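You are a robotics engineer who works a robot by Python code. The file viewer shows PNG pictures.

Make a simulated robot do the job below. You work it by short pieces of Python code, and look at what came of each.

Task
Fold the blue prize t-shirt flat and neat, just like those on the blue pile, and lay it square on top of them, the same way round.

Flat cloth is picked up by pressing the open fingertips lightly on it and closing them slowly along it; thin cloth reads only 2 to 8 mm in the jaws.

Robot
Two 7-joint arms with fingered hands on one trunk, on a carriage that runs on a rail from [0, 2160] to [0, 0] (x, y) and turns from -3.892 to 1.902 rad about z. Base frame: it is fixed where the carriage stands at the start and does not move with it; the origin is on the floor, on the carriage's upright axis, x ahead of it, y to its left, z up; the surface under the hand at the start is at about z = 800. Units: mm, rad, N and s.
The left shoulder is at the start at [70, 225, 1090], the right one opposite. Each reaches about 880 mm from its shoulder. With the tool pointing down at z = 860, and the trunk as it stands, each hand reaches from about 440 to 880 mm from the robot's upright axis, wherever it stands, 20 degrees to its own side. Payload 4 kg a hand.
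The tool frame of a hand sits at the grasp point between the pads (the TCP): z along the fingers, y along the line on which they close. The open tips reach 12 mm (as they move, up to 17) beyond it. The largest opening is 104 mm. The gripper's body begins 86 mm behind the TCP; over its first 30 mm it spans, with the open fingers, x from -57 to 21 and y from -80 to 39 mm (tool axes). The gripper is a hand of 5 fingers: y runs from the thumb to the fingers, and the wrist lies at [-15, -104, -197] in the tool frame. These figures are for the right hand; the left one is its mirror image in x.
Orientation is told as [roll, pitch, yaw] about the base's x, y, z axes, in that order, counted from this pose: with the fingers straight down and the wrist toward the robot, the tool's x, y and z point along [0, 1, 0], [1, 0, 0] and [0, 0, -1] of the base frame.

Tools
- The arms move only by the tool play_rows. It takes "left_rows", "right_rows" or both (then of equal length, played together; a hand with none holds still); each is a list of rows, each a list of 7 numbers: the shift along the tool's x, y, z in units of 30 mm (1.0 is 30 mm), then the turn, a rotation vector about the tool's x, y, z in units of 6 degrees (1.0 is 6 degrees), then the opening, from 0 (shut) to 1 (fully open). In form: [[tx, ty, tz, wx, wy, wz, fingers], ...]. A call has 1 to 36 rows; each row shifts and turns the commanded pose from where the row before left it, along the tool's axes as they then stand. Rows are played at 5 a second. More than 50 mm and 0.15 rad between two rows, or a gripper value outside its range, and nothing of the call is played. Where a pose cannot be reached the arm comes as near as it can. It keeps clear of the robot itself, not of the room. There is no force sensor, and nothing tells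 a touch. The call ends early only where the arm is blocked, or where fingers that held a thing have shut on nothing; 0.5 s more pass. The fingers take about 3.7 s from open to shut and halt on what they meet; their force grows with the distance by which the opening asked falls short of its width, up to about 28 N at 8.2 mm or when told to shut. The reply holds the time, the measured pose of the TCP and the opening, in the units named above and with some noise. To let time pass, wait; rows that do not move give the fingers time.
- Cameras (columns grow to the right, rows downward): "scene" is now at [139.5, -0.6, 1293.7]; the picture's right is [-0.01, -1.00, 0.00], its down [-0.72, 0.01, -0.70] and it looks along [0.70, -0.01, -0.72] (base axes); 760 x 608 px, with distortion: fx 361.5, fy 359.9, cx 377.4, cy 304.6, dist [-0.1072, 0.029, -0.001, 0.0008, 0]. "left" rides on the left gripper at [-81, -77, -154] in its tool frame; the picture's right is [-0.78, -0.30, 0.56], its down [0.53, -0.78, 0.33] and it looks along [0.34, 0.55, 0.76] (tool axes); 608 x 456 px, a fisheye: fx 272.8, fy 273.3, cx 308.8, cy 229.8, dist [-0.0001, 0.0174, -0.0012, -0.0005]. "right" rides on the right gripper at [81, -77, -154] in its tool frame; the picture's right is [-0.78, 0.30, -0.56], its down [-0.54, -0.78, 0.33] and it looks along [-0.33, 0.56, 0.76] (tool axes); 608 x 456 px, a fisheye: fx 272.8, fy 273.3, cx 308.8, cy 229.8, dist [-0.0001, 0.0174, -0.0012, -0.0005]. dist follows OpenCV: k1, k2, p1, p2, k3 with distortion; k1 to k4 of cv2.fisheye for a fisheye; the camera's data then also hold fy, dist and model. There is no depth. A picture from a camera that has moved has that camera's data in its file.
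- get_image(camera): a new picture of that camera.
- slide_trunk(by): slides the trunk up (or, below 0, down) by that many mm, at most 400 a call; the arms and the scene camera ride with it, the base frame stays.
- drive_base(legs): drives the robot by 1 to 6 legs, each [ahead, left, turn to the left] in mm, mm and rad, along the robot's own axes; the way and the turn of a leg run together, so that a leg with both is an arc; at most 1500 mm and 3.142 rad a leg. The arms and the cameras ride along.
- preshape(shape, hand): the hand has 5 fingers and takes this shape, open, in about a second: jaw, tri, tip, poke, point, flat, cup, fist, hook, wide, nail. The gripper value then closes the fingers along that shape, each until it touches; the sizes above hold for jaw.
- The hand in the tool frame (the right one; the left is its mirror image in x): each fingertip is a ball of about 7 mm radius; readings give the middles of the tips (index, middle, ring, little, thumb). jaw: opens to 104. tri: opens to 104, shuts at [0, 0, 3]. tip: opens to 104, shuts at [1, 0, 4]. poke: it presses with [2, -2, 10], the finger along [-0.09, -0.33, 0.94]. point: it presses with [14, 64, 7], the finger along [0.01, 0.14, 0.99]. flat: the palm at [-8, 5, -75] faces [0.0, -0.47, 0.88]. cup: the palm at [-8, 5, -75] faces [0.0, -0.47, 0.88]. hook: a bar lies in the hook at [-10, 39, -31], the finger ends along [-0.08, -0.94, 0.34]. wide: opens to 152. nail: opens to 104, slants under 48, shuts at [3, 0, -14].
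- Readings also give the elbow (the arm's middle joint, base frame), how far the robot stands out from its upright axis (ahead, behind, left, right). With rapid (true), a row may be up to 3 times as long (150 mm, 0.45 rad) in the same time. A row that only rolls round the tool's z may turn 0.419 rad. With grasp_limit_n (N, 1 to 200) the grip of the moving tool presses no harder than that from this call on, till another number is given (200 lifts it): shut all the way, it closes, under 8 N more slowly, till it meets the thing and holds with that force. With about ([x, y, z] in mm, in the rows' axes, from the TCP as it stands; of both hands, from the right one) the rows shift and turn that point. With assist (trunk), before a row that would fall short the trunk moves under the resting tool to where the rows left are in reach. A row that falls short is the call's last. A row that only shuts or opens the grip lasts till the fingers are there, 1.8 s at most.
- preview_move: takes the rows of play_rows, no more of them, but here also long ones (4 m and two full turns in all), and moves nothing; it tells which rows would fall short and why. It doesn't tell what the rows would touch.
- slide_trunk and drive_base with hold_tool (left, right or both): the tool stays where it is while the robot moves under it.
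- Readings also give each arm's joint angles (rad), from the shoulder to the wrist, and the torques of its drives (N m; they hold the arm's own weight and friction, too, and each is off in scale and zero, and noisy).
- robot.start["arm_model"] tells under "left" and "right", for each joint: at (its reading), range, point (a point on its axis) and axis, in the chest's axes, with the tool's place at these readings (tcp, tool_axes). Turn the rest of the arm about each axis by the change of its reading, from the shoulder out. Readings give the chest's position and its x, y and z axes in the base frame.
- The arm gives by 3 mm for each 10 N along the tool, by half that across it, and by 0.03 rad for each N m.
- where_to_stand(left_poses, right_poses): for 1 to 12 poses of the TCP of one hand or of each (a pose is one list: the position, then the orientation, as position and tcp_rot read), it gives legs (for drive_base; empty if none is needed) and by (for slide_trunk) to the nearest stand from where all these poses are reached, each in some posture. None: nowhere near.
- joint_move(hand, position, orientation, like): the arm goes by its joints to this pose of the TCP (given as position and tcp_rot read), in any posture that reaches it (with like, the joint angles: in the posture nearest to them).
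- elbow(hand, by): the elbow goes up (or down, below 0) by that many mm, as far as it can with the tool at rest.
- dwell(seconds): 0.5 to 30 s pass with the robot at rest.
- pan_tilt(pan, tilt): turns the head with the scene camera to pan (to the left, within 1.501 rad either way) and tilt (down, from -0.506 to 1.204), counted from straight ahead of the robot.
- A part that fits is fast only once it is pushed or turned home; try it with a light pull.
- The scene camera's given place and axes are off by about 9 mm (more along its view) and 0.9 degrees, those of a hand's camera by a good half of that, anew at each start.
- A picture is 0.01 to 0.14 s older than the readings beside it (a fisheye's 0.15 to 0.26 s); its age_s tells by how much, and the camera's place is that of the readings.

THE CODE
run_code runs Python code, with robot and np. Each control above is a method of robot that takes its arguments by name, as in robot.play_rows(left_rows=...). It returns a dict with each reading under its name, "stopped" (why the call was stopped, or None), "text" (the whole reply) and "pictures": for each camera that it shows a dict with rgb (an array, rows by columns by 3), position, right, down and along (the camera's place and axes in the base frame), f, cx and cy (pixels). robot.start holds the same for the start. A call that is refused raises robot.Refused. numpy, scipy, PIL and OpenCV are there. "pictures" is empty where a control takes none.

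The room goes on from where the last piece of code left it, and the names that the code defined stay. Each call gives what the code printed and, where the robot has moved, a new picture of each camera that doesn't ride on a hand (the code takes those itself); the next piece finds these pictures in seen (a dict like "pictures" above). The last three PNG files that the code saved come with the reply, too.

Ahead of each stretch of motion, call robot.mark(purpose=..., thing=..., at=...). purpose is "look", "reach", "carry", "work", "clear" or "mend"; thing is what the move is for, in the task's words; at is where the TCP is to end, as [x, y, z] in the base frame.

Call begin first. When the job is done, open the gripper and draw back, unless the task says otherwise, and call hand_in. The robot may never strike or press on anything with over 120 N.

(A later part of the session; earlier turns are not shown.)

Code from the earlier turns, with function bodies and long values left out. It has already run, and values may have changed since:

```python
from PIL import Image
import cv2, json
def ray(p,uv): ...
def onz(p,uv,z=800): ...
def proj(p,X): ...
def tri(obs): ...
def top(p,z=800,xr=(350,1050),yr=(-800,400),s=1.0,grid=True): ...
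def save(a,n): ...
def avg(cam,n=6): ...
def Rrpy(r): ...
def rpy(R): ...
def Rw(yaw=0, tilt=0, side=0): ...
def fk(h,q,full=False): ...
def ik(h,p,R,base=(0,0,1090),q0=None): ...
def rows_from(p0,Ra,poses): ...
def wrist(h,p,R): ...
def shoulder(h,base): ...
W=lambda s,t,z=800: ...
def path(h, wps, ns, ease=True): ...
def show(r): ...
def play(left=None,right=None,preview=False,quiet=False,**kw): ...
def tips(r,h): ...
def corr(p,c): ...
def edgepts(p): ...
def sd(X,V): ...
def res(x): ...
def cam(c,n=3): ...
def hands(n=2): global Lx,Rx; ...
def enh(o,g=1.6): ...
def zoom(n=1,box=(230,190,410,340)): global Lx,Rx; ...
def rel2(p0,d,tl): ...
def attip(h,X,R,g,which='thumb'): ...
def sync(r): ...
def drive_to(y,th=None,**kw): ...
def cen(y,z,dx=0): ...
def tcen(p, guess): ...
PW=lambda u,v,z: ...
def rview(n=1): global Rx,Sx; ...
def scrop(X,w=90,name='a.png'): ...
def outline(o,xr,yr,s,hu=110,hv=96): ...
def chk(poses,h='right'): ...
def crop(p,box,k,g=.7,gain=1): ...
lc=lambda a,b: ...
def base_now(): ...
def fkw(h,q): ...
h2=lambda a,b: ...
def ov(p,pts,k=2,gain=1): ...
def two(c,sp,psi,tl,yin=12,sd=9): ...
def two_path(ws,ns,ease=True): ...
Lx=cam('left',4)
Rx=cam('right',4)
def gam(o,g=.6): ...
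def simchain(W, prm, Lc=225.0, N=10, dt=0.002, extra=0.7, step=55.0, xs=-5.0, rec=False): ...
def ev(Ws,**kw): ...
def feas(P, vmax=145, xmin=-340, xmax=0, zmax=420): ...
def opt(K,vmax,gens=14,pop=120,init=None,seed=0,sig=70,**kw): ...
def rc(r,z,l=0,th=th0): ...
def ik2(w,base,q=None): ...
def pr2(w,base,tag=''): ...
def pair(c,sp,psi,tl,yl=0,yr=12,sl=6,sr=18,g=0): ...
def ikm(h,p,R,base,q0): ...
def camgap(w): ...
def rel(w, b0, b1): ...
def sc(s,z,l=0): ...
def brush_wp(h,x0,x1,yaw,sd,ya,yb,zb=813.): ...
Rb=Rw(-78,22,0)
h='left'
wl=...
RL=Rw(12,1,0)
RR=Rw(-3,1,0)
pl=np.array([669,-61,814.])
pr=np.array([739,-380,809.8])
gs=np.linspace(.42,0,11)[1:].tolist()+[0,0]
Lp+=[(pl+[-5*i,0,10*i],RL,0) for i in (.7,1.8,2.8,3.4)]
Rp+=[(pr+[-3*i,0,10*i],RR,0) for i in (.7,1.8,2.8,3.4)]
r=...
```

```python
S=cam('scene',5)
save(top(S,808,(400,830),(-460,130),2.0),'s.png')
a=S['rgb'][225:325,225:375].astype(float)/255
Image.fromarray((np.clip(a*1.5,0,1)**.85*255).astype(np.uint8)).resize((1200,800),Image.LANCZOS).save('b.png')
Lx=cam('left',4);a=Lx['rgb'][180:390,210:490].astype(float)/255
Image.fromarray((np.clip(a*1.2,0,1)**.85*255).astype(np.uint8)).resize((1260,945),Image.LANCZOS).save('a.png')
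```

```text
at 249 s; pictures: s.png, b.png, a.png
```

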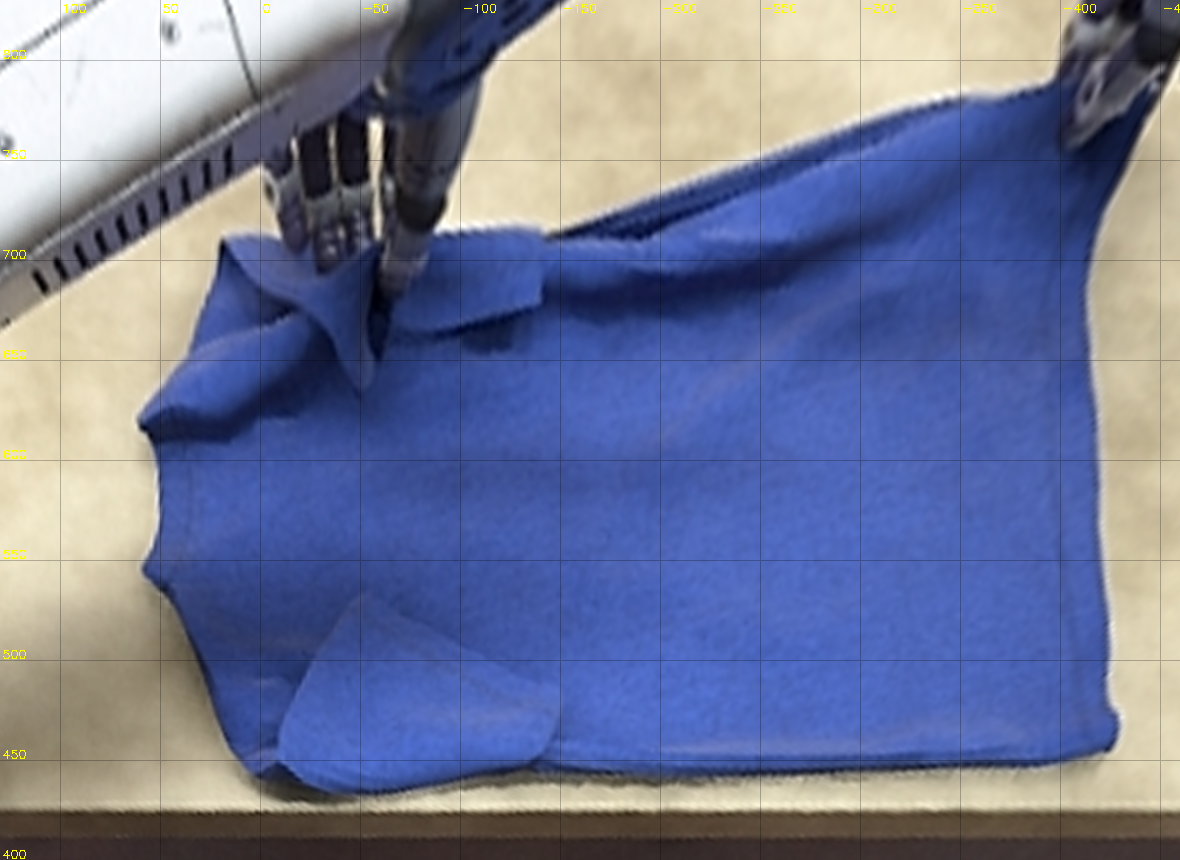

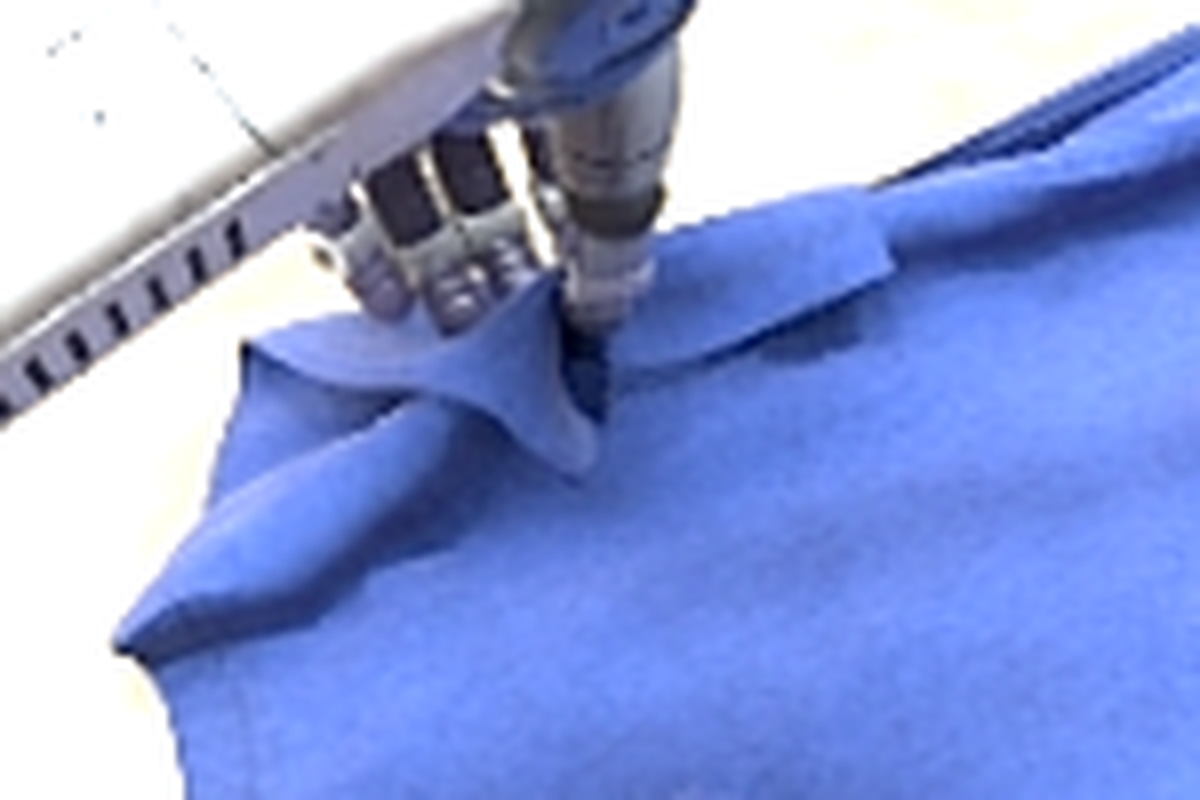

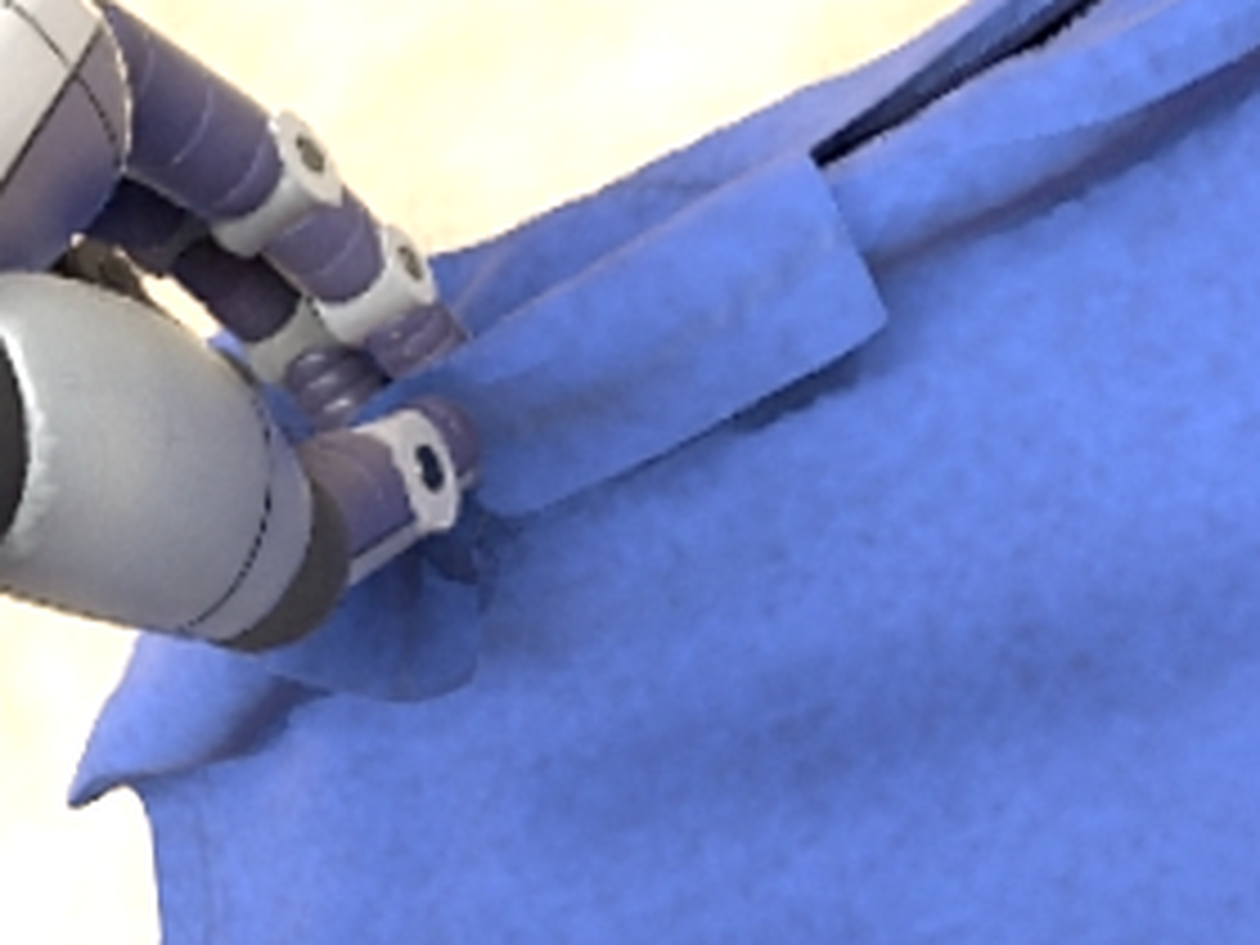

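```python
robot.mark(purpose='mend',thing='far side of the blue prize t-shirt',at=[818,-70,850])
Lp=path('left',[([700,-62,885],Rw(8,2,0),0),([770,-66,880],Rw(0,7,0),0),([819,-70,848],Rw(-4,13,0),0)],[3,3,4]);Rp=path('right',[([740,-381,834],Rw(-3,1,0),0)],[10])
r=play(Lp,Rp,preview=True)
if 'every row' in r['text']:
    r=play(Lp,Rp);hands(2);S=cam('scene',3);save(top(S,806,(400,900),(-460,130),1.9),'s.png')
```

```text
left_rows 10 max mm 30.5 max rad 0.065
right_rows 10 max mm 1.8 max rad 0.0
every row is in reach
left [819.1 -70.7 848. ] err [ 0.1 -0.7  0. ] rot [ 0.002 -0.004 -0.002] open 5.5 q [1.384, -0.052, -1.337, 0.583, 0.628, -0.892, 0.883]
right [ 739.9 -380.8  833.8] err [-0.1  0.2 -0.2] rot [ 0.     0.001 -0.004] open 4.1 q [1.424, 0.609, -1.461, 0.915, 1.258, -0.881, 0.333]
t 251.5 stopped None chest [0.0, 4.1, 1088.5] [0.6, -0.1, -0.1]
at 252 s; pictures: scene, a.png, b.png, s.png
```

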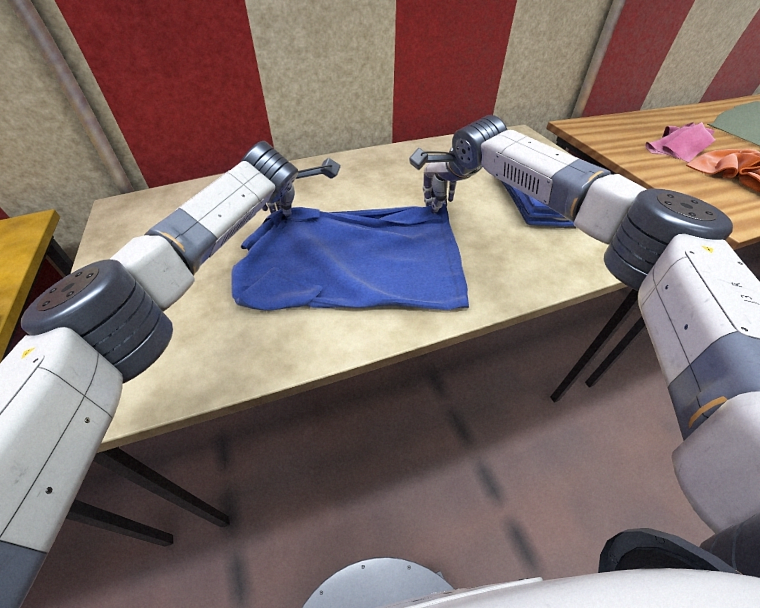

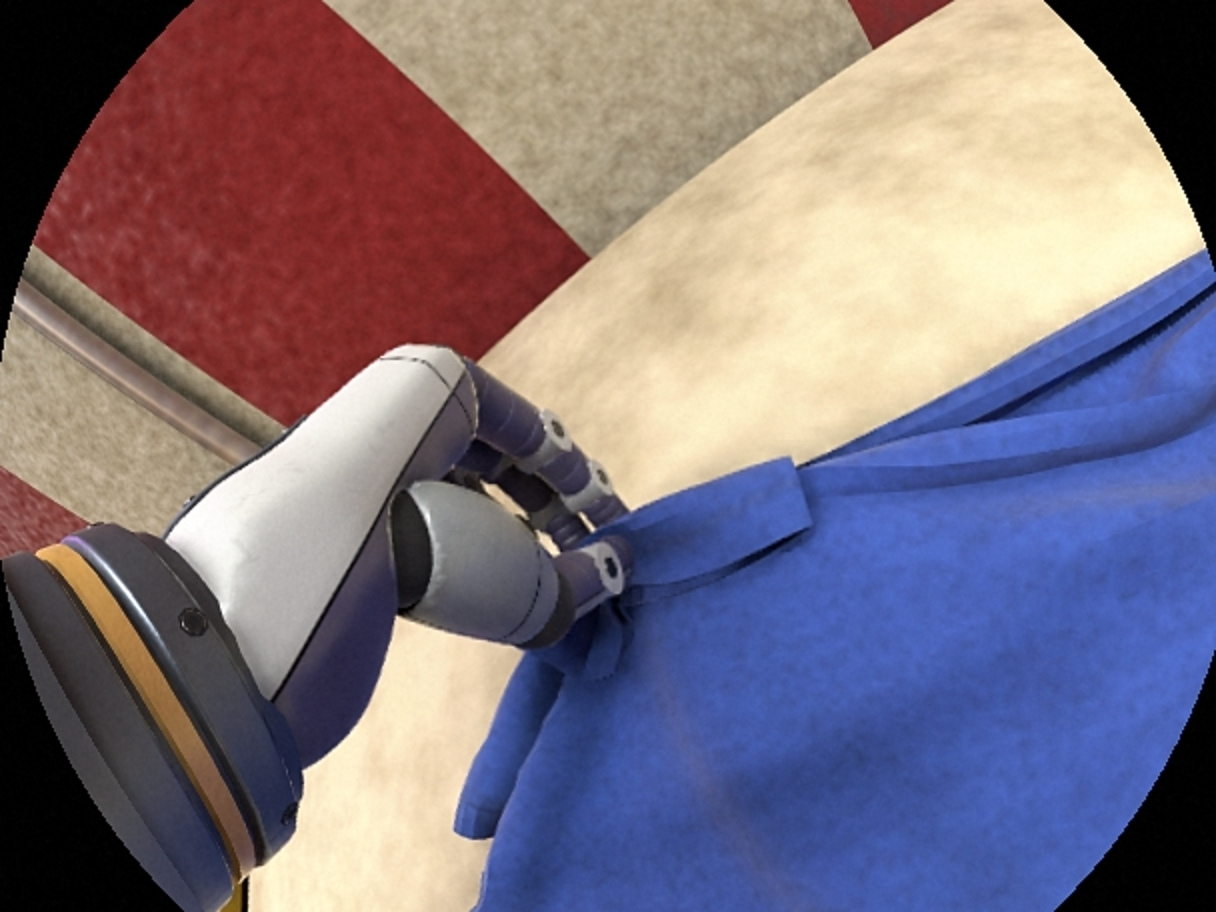

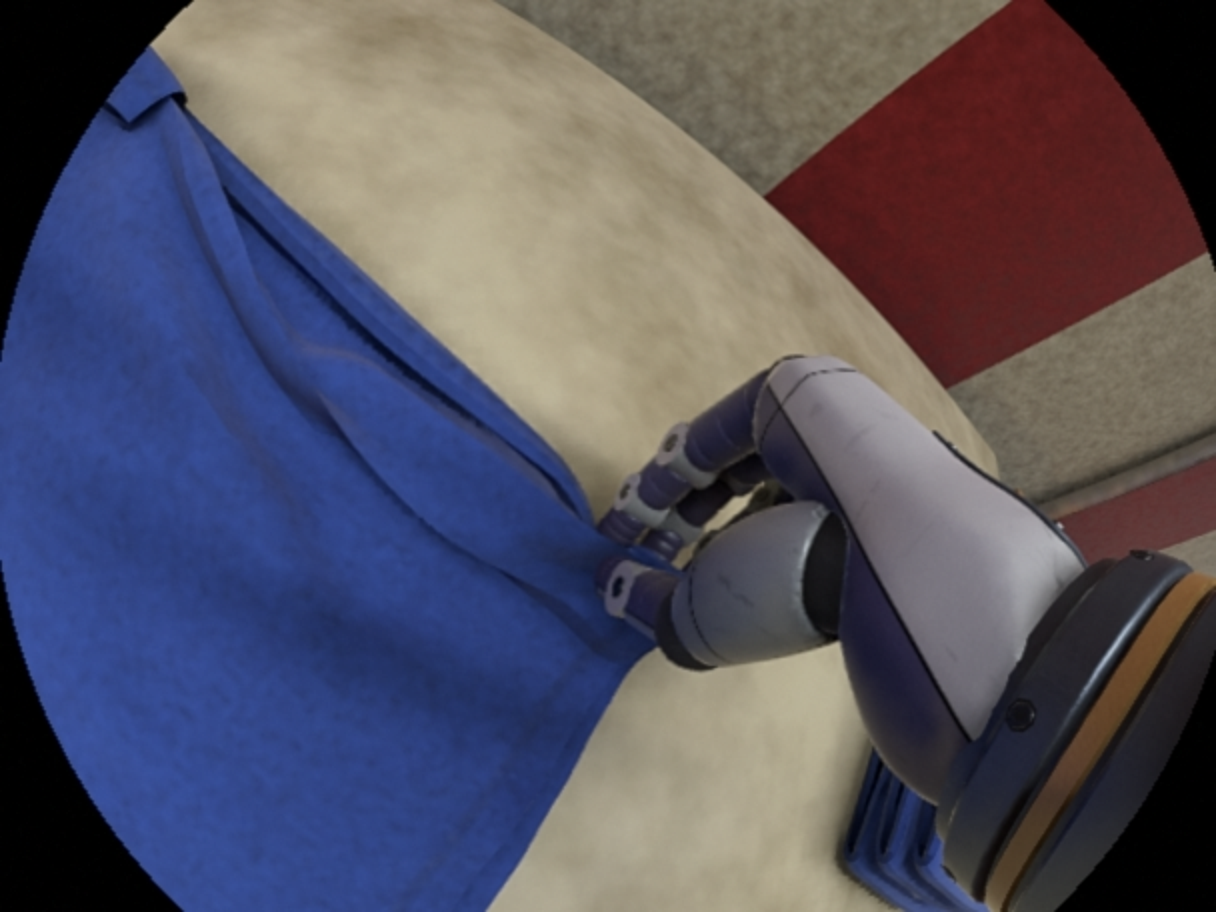

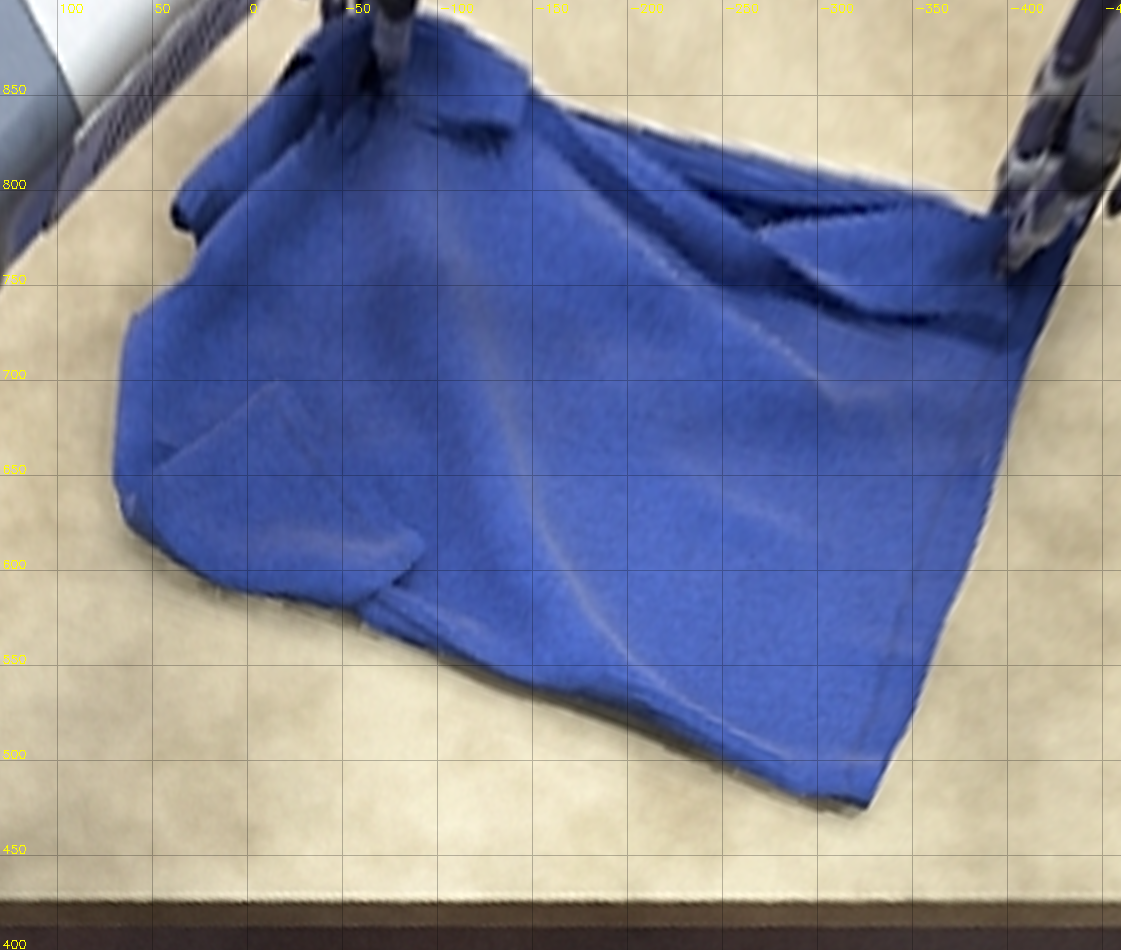

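```python
robot.mark(purpose='mend',thing='blue prize t-shirt',at=[480,-90,1200])
wl=[([770,-45,965],Rw(-4,13,0),0),([630,15,1125],Rw(-2,12,0),0),([485,62,1180],Rw(0,10,0),0)]
wr=[([735,-350,975],Rw(-3,6,0),0),([625,-290,1170],Rw(0,12,0),0),([485,-243,1234],Rw(0,12,0),0)]
Lp=path('left',wl,[5,6,6]);Rp=path('right',wr,[5,6,6])
print([round(np.linalg.norm(a[0]-b[0])) for a,b in zip(Lp,Rp)])
r=play(Lp,Rp,preview=True)
if 'every row' in r['text']:
    r=play(Lp,Rp);hands(2)
```

```text
[320, 317, 314, 311, 308, 306, 305, 306, 307, 308, 308, 309, 309, 309, 310, 310, 310]
left_rows 17 max mm 44.7 max rad 0.009
right_rows 17 max mm 48.2 max rad 0.021
every row is in reach
left [ 485.6   62.2 1180.2] err [0.6 0.2 0.2] rot [ 0.004  0.002 -0.002] open 5.2 q [2.187, 0.632, -1.374, 1.976, 1.431, -1.777, 1.381]
right [ 484.4 -242.2 1234. ] err [-0.6  0.8 -0. ] rot [ 0.    -0.004  0.002] open 3.8 q [2.128, 0.855, -1.229, 1.838, 1.457, -1.667, 0.874]
t 256.3 stopped None chest [0.2, 4.2, 1089.1] [0.6, -0.1, -0.1]
at 257 s; pictures: scene, a.png, b.png
```

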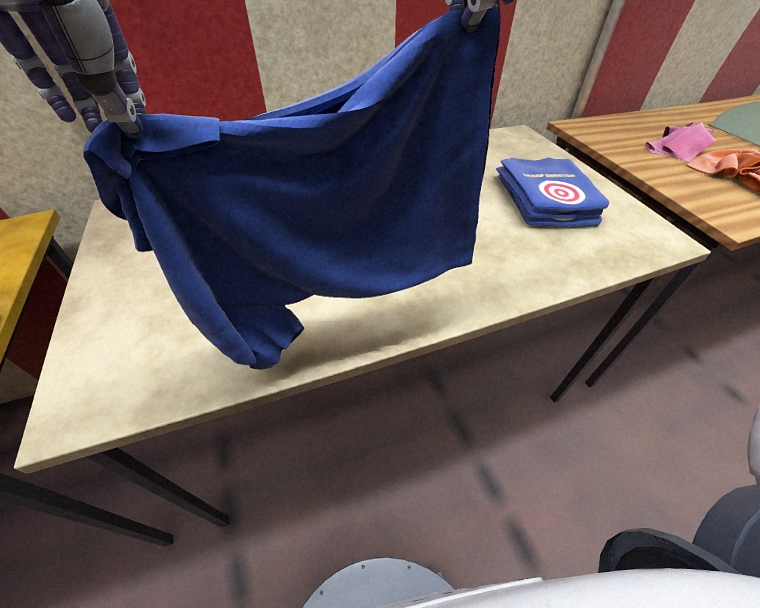

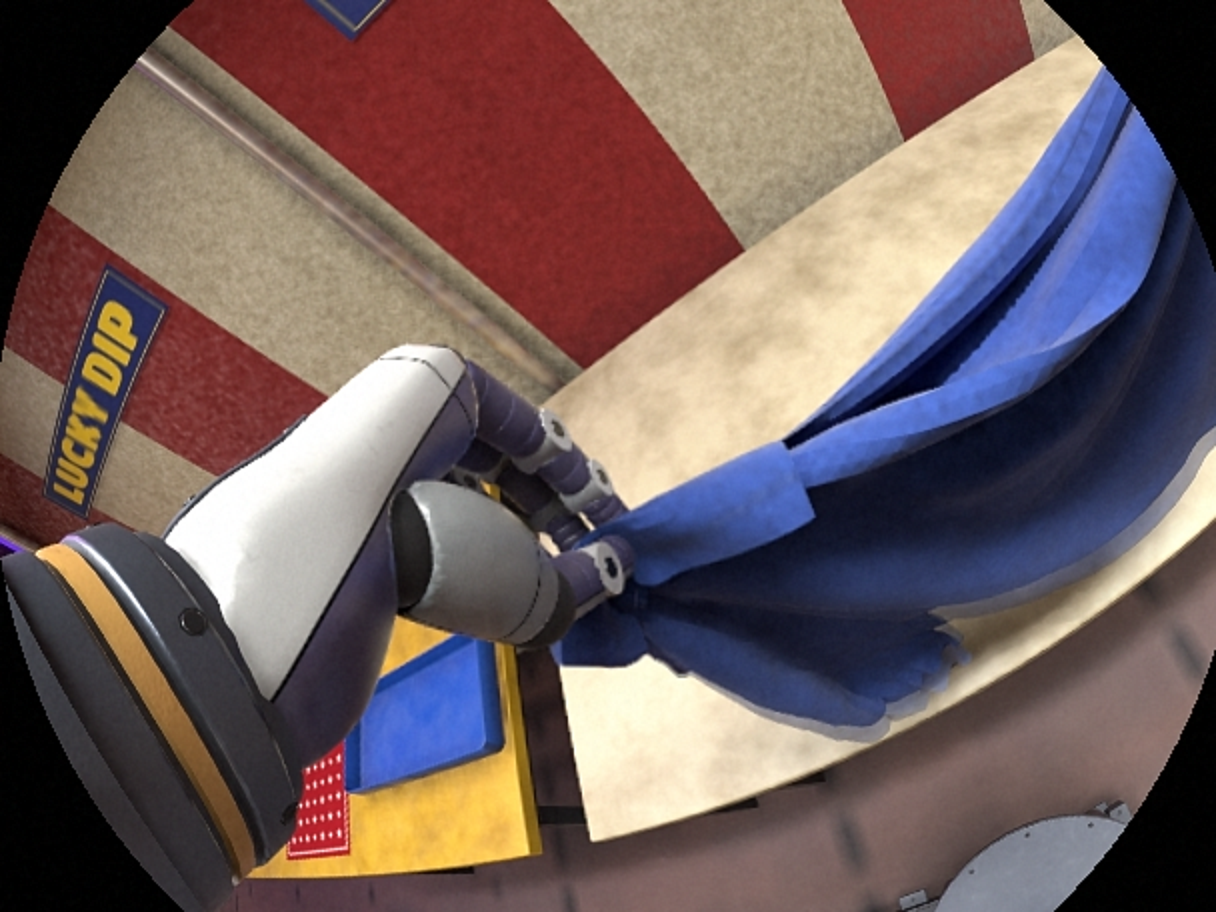

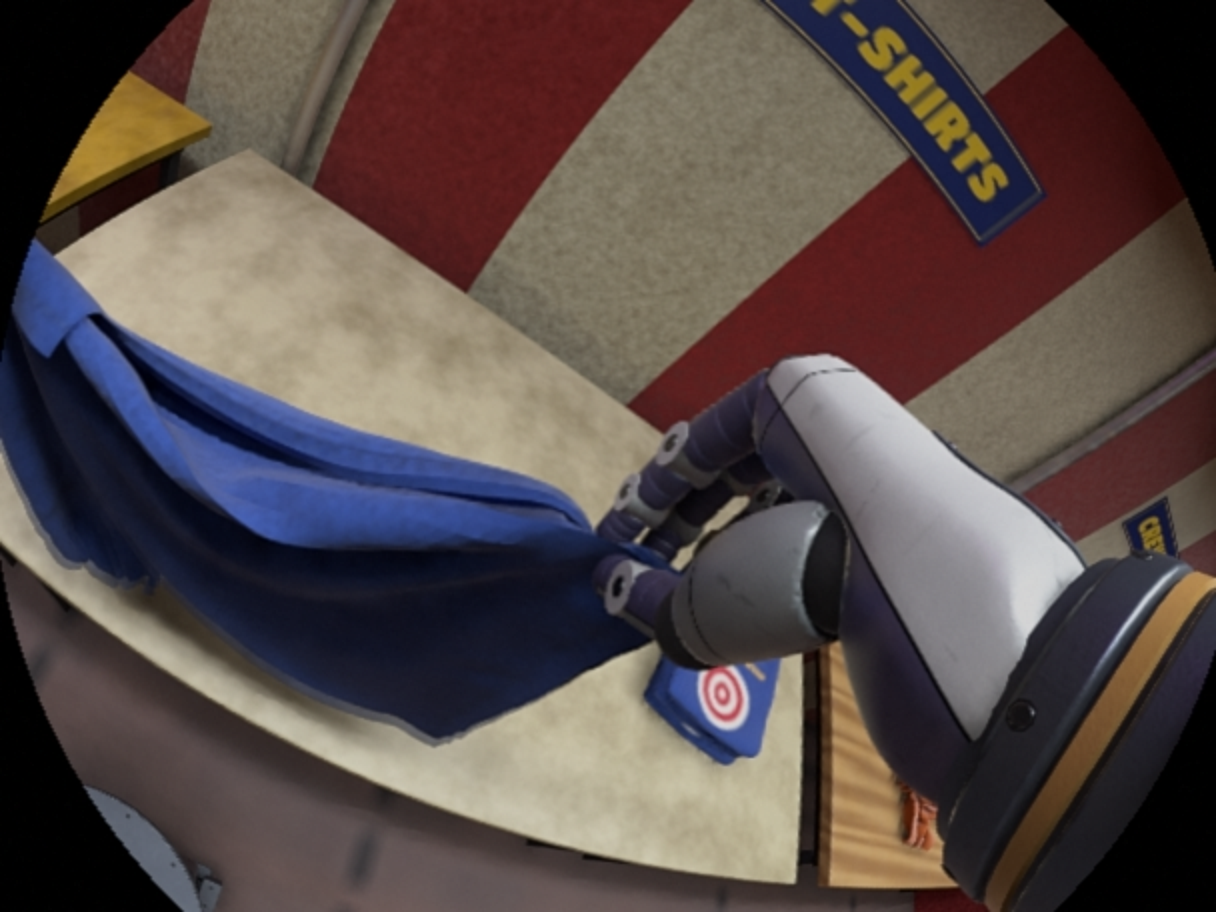

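```python
robot.mark(purpose='mend',thing='blue prize t-shirt',at=[818,-90,845])
wl=[([468,62,1160],Rw(0,9,0),0),([535,62,1088],Rw(0,7,0),0),([670,62,960],Rw(0,6,0),0),([797,62,845],Rw(0,10,0),0)]
wr=[([468,-243,1214],Rw(0,11,0),0),([537,-243,1142],Rw(0,10,0),0),([690,-243,1000],Rw(0,12,0),0),([845,-243,850],Rw(0,21,0),0)]
Lp=path('left',wl,[3,4,6,7]);Rp=path('right',wr,[3,4,6,7])
r=play(Lp,Rp,preview=True)
if 'every row' in r['text']:
    r=play(Lp,Rp);S=cam('scene',3);save(top(S,806,(400,950),(-350,260),1.8),'s.png')
```

```text
left_rows 20 max mm 35.3 max rad 0.011
right_rows 20 max mm 39.9 max rad 0.024
every row is in reach
left [796.8  62.  844.9] err [-0.2  0.  -0.1] rot [ 0.002  0.002 -0.005] open 5.2 q [1.52, 0.365, -1.7, 1.063, 0.883, -0.916, 1.094]
right [ 844.4 -242.5  850.5] err [-0.6  0.5  0.5] rot [ 0.002  0.001 -0.002] open 3.8 q [1.4, 0.269, -1.482, 0.668, 0.92, -0.534, 0.616]
t 261.6 stopped None chest [-0.2, 4.0, 1088.0] [0.7, -0.1, -0.1]
at 262 s; pictures: scene, s.png
```

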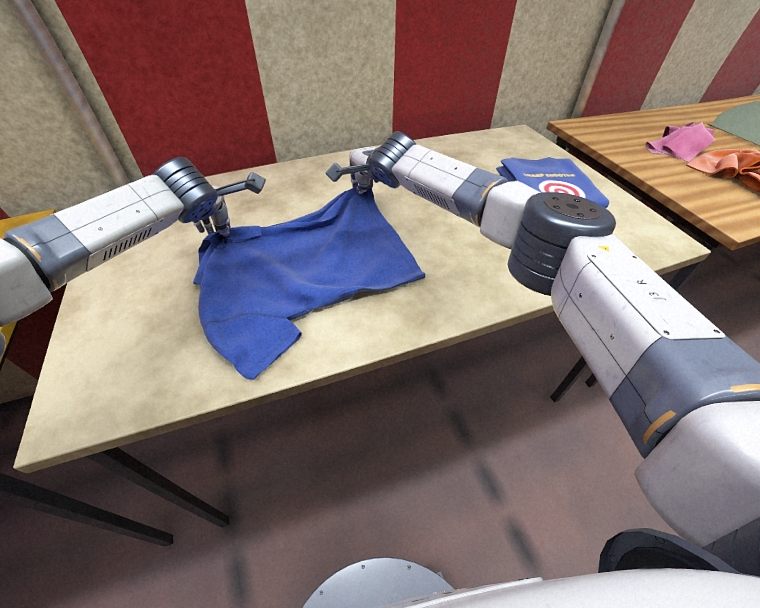

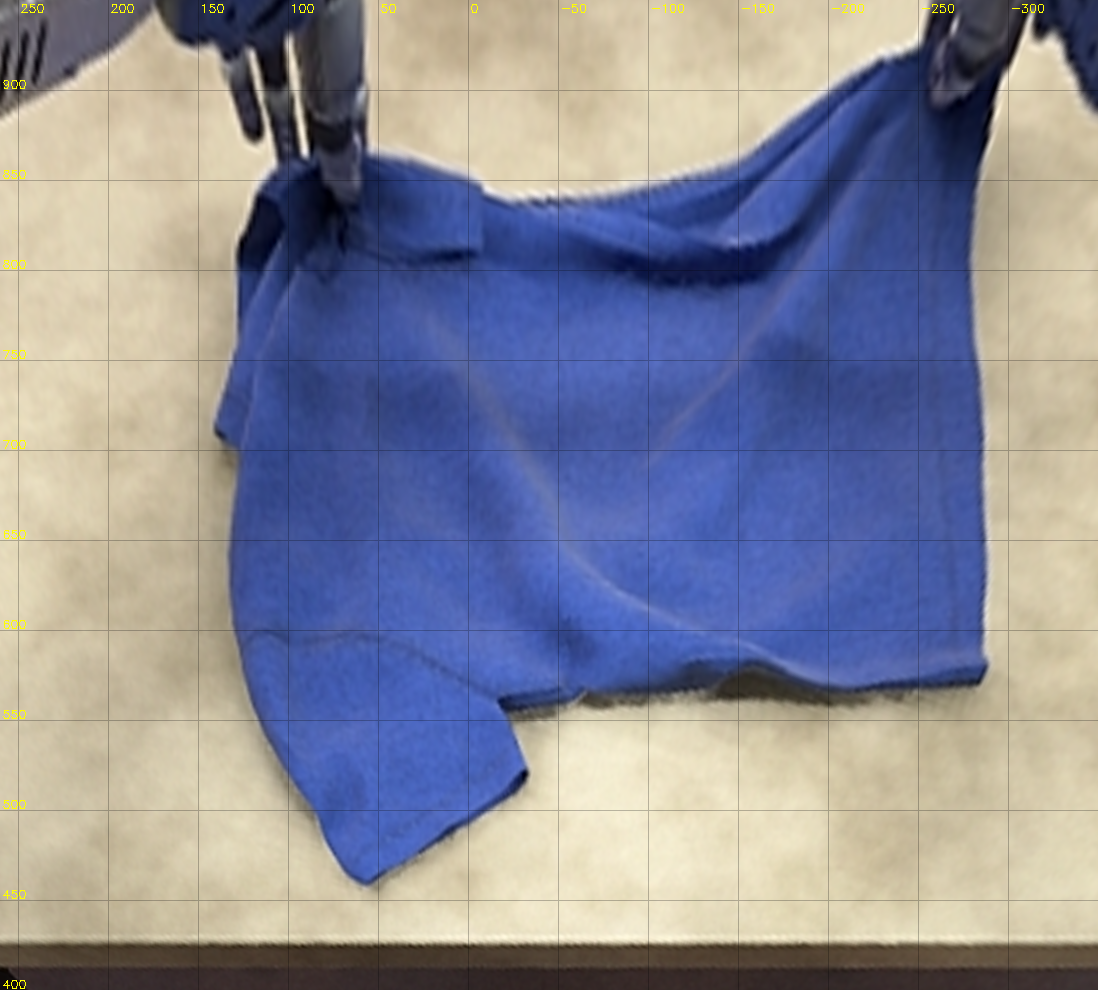

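```python
ims=[]
for k in ['PS00','PS0','PS1','PS2','PS3','PS4']:
    try:
        o=top(globals()[k],805,(380,1080),(-480,400),.62);cv2.putText(o,k,(5,30),0,.8,(255,0,0),2);ims.append(o)
    except Exception as e: print(k,e)
save(np.vstack([np.hstack(ims[:3]),np.hstack(ims[3:6])]),'s.png')
```

```text
at 262 s; pictures: s.png
```

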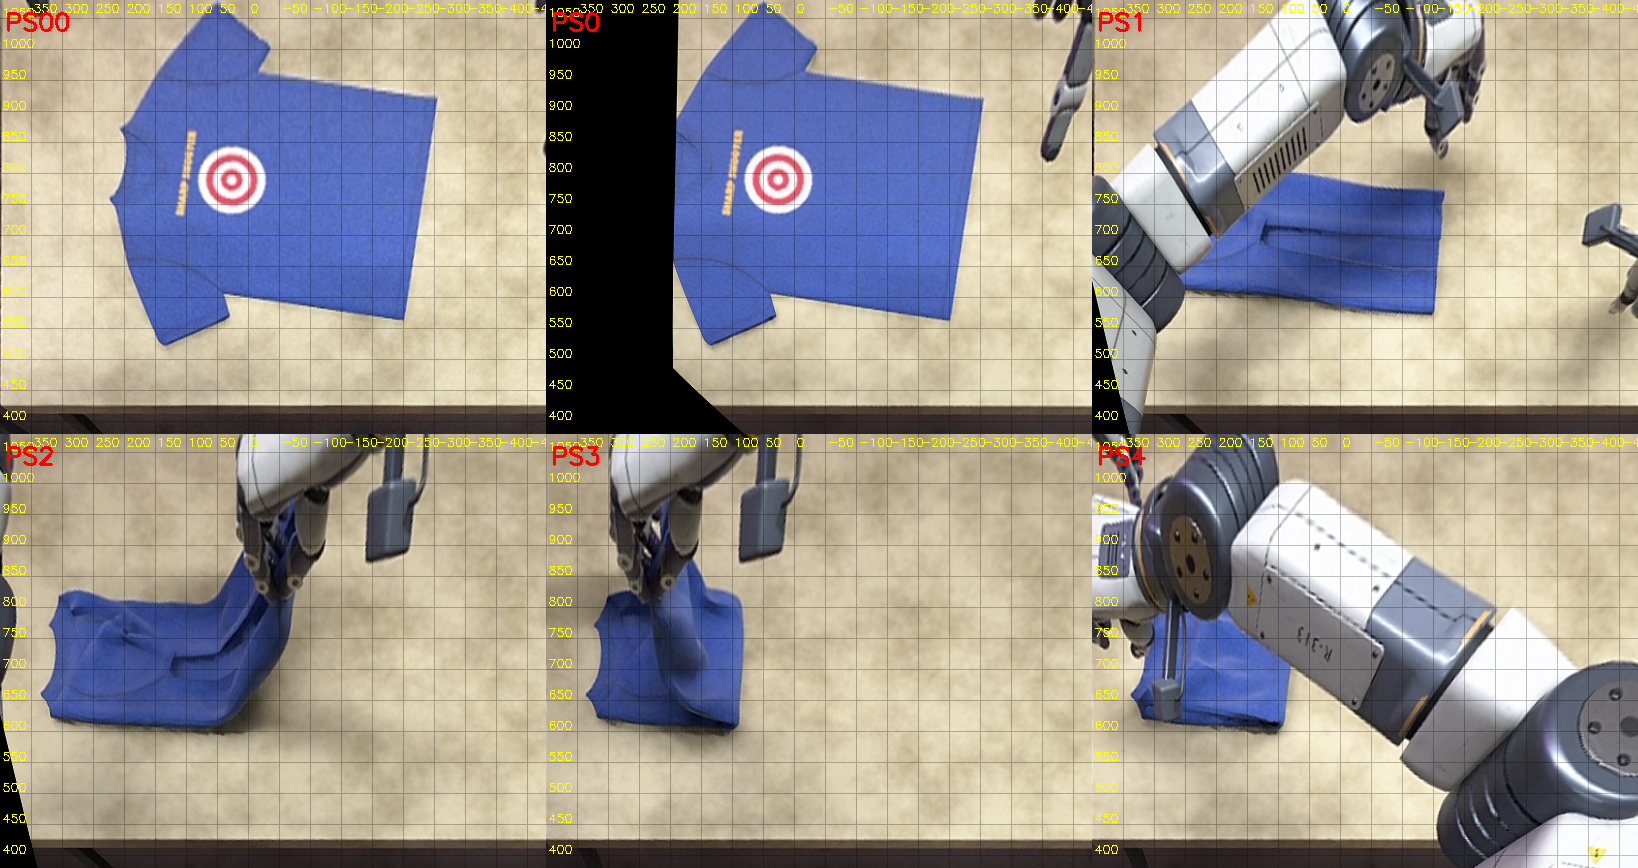

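```python
robot.mark(purpose='mend',thing='near sleeve and hem corner of the blue prize t-shirt',at=[522,72,870])
wl=[([795,60,838],Rw(0,10,0),.12),([792,60,845],Rw(0,10,0),.3),([770,62,905],Rw(0,8,0),.36),([600,70,900],Rw(-4,3,0),.42),([522,72,872],Rw(-8,1,0),.42)]
wr=[([838,-243,832],Rw(0,19,0),.12),([835,-243,840],Rw(0,19,0),.3),([815,-245,900],Rw(0,15,0),.36),([675,-252,898],Rw(0,4,0),.42),([611,-254,872],Rw(0,1,0),.43)]
Lp=path('left',wl,[3,3,3,6,4]);Rp=path('right',wr,[3,3,3,6,4])
r=play(Lp,Rp,preview=True)
if 'every row' in r['text']:
    r=play(Lp,Rp);S=cam('scene',3);hands(2)
    save(np.hstack([top(Lx,805,(420,920),(-100,240),1.9),top(Rx,805,(420,920),(-330,-30),1.9)]),'s.png')
```

```text
left_rows 19 max mm 37.3 max rad 0.021
right_rows 19 max mm 30.8 max rad 0.035
every row is in reach
left [521.7  72.3 872.7] err [-0.3  0.3  0.7] rot [-0.    -0.001 -0.001] open 42.9 q [1.635, 0.775, -1.714, 2.162, 0.892, -1.346, 1.457]
right [ 610.7 -253.6  872. ] err [-0.3  0.4  0. ] rot [ 0.002 -0.007 -0.005] open 44.1 q [1.51, 0.826, -1.555, 1.737, 0.998, -1.112, 0.948]
t 266.1 stopped None chest [-0.1, 4.3, 1089.2] [0.6, -0.1, -0.1]
at 266 s; pictures: scene, a.png, b.png, s.png
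```

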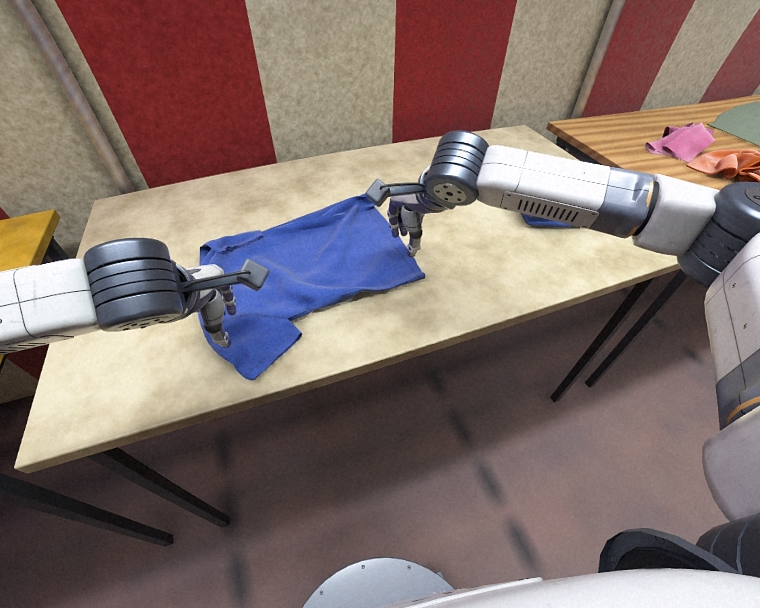

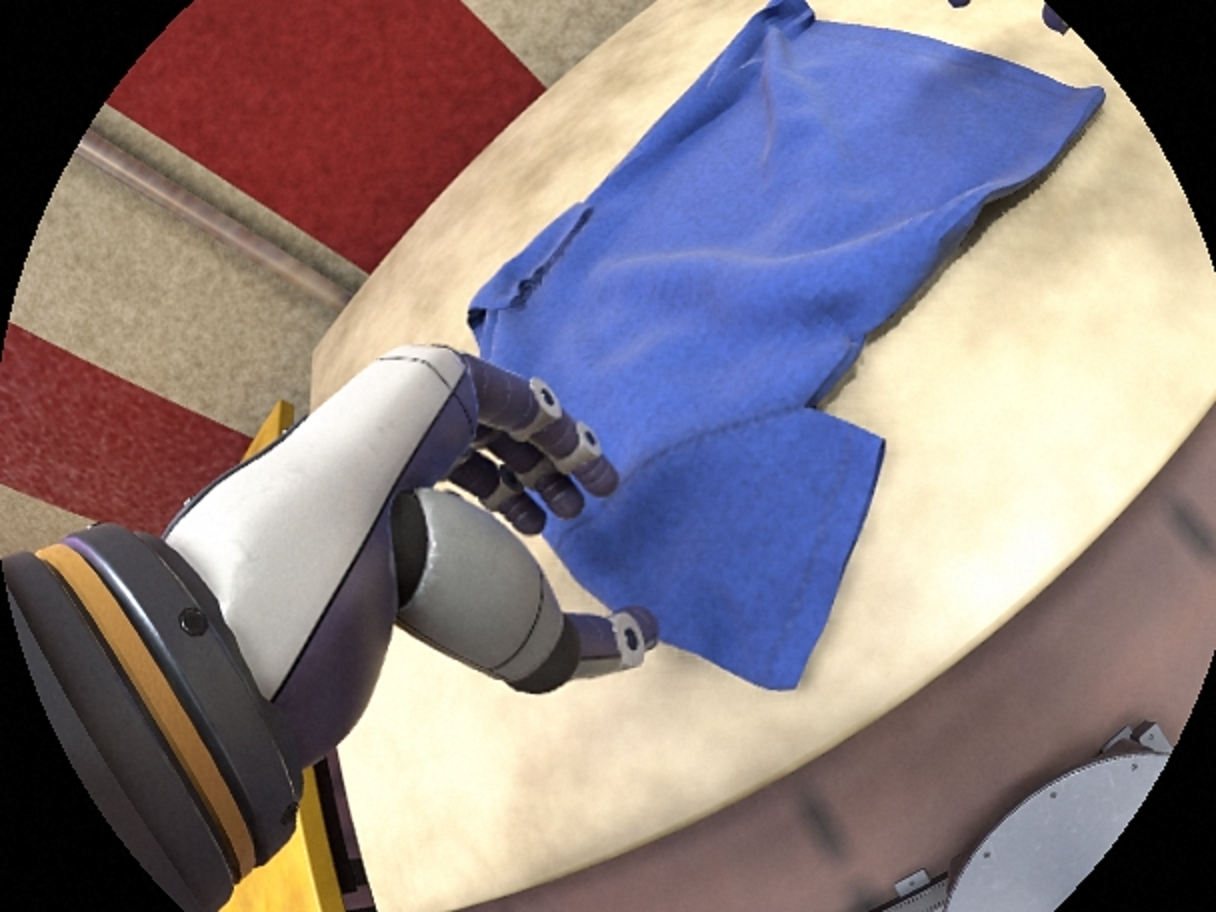

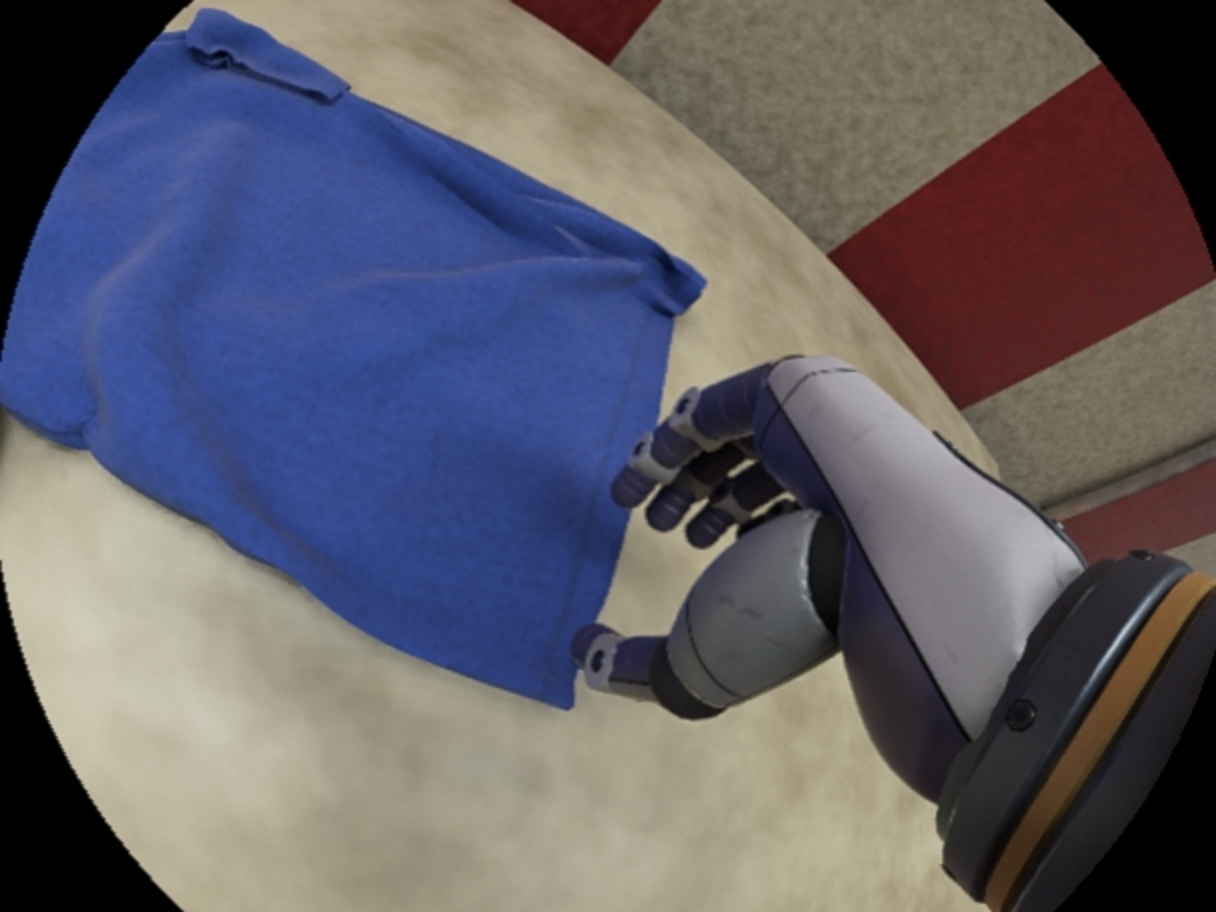

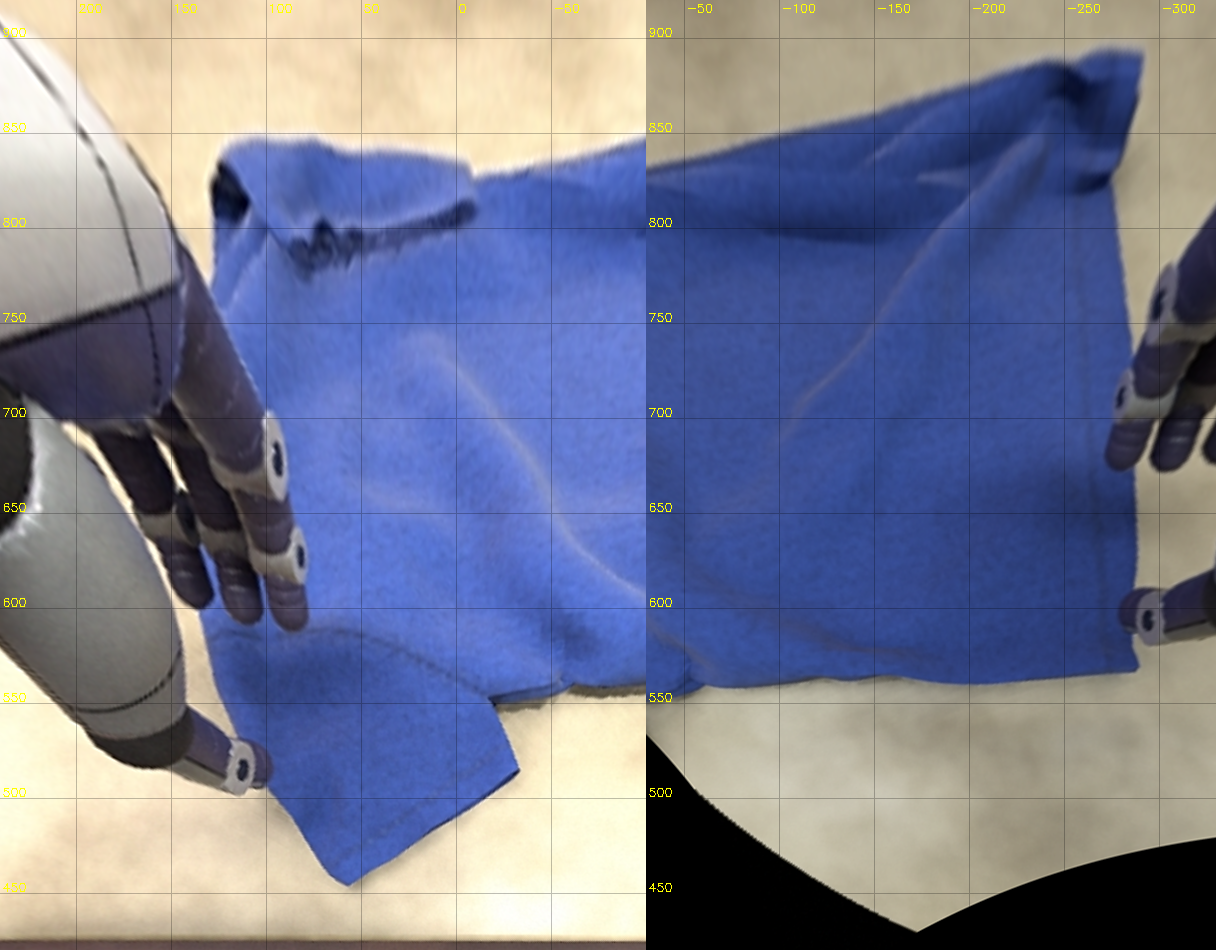

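```python
robot.mark(purpose='mend',thing='near sleeve and hem corner of the blue prize t-shirt',at=[518,72,810])
RL=Rw(2,1,0);RR=Rw(0,1,0)
pl=np.array([519,73,809.8]);pr=np.array([603,-256,809.8])
Lp=path('left',[(pl+[0,0,16],RL,.44),(pl,RL,.44)],[3,3]);Rp=path('right',[(pr+[0,0,16],RR,.44),(pr,RR,.44)],[3,3])
gs=np.linspace(.44,0,12)[1:].tolist()+[0,0]
Lp+=[(pl,RL,g) for g in gs];Rp+=[(pr,RR,g) for g in gs]
Lp+=[(pl+[5*i,0,13*i],RL,0) for i in (.7,1.8,3,3.8)];Rp+=[(pr+[4*i,1*i,13*i],RR,0) for i in (.7,1.8,3,3.8)]
r=play(Lp,Rp,preview=True)
if 'every row' in r['text']:
    r=play(Lp,Rp,grasp_limit_n=18)
```

```text
left_rows 23 max mm 21.1 max rad 0.071
right_rows 23 max mm 21.5 max rad 0.0
every row is in reach
left [538.1  72.7 859.6] err [ 0.1 -0.3  0.4] rot [-0.002  0.001  0.002] open 8.7 q [1.614, 0.707, -1.733, 2.091, 0.864, -1.433, 1.614]
right [ 618.2 -251.5  859.3] err [0.  0.7 0.1] rot [ 0.002 -0.006 -0.004] open 8.7 q [1.485, 0.803, -1.56, 1.702, 0.979, -1.087, 0.946]
t 272.7 stopped None chest [-0.1, 4.2, 1089.8] [0.6, -0.1, -0.1]
at 273 s; pictures: scene
```

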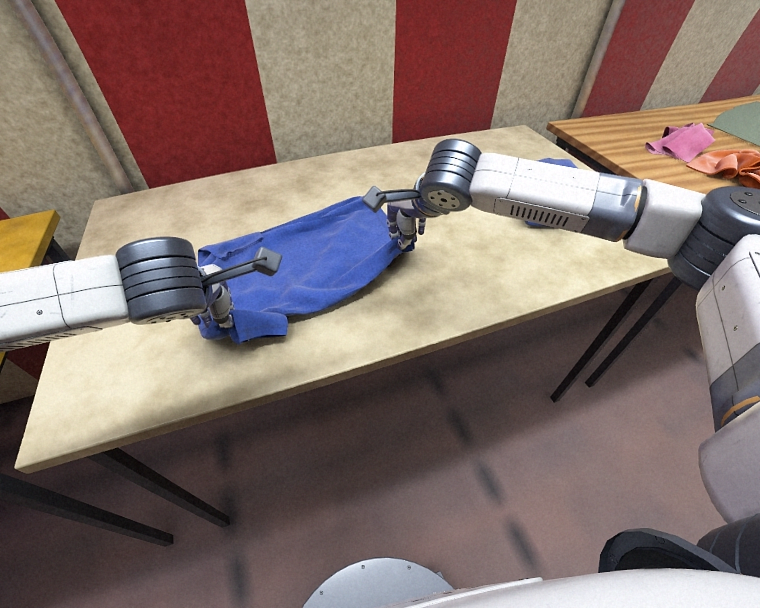

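```python
robot.mark(purpose='mend',thing='blue prize t-shirt',at=[835,-85,1310])
wl=[([640,76,1005],Rw(-6,10,0),0),([835,80,1125],Rw(-14,26,0),0)]
wr=[([690,-250,980],Rw(0,11,0),0),([838,-248,1085],Rw(3,28,0),0)]
Lp=path('left',wl,[6,7]);Rp=path('right',wr,[6,7])
print([round(np.linalg.norm(a[0]-b[0])) for a,b in zip(Lp,Rp)])
r=play(Lp,Rp,preview=True)
if 'every row' in r['text']:
    r=play(Lp,Rp)
    r=robot.slide_trunk(by=205);sync(r)
    robot.pan_tilt(pan=0.0,tilt=0.7)
    hands(1)
```

```text
[334, 334, 333, 332, 331, 331, 330, 330, 330, 330, 330, 330, 330]
left_rows 13 max mm 39.0 max rad 0.05
right_rows 13 max mm 31.0 max rad 0.049
every row is in reach
left [ 835.6   80.  1124.8] err [ 0.6  0.  -0.2] rot [-0.002  0.     0.   ] open 8.7 q [1.817, 0.431, -1.494, 0.977, 1.148, -0.852, 0.559]
right [ 837.8 -248.  1085.5] err [-0.2  0.   0.5] rot [-0.006 -0.003  0.   ] open 7.0 q [1.696, 0.368, -1.389, 0.827, 1.082, -0.745, 0.445]
t 276.2 stopped None chest [-0.2, 4.1, 1089.7] [0.7, -0.1, -0.1]
left [ 836.4   80.4 1328.2] err [0. 0. 0.] rot [0. 0. 0.] open 8.7 q [1.819, 0.435, -1.504, 0.983, 1.152, -0.846, 0.565]
right [ 838.6 -248.  1288.7] err [0. 0. 0.] rot [0. 0. 0.] open 7.0 q [1.698, 0.372, -1.403, 0.831, 1.091, -0.735, 0.457]
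t 279.5 stopped None chest [0.7, 4.1, 1295.1] [0.6, -0.1, -0.1]
at 281 s; pictures: scene, a.png, b.png
```

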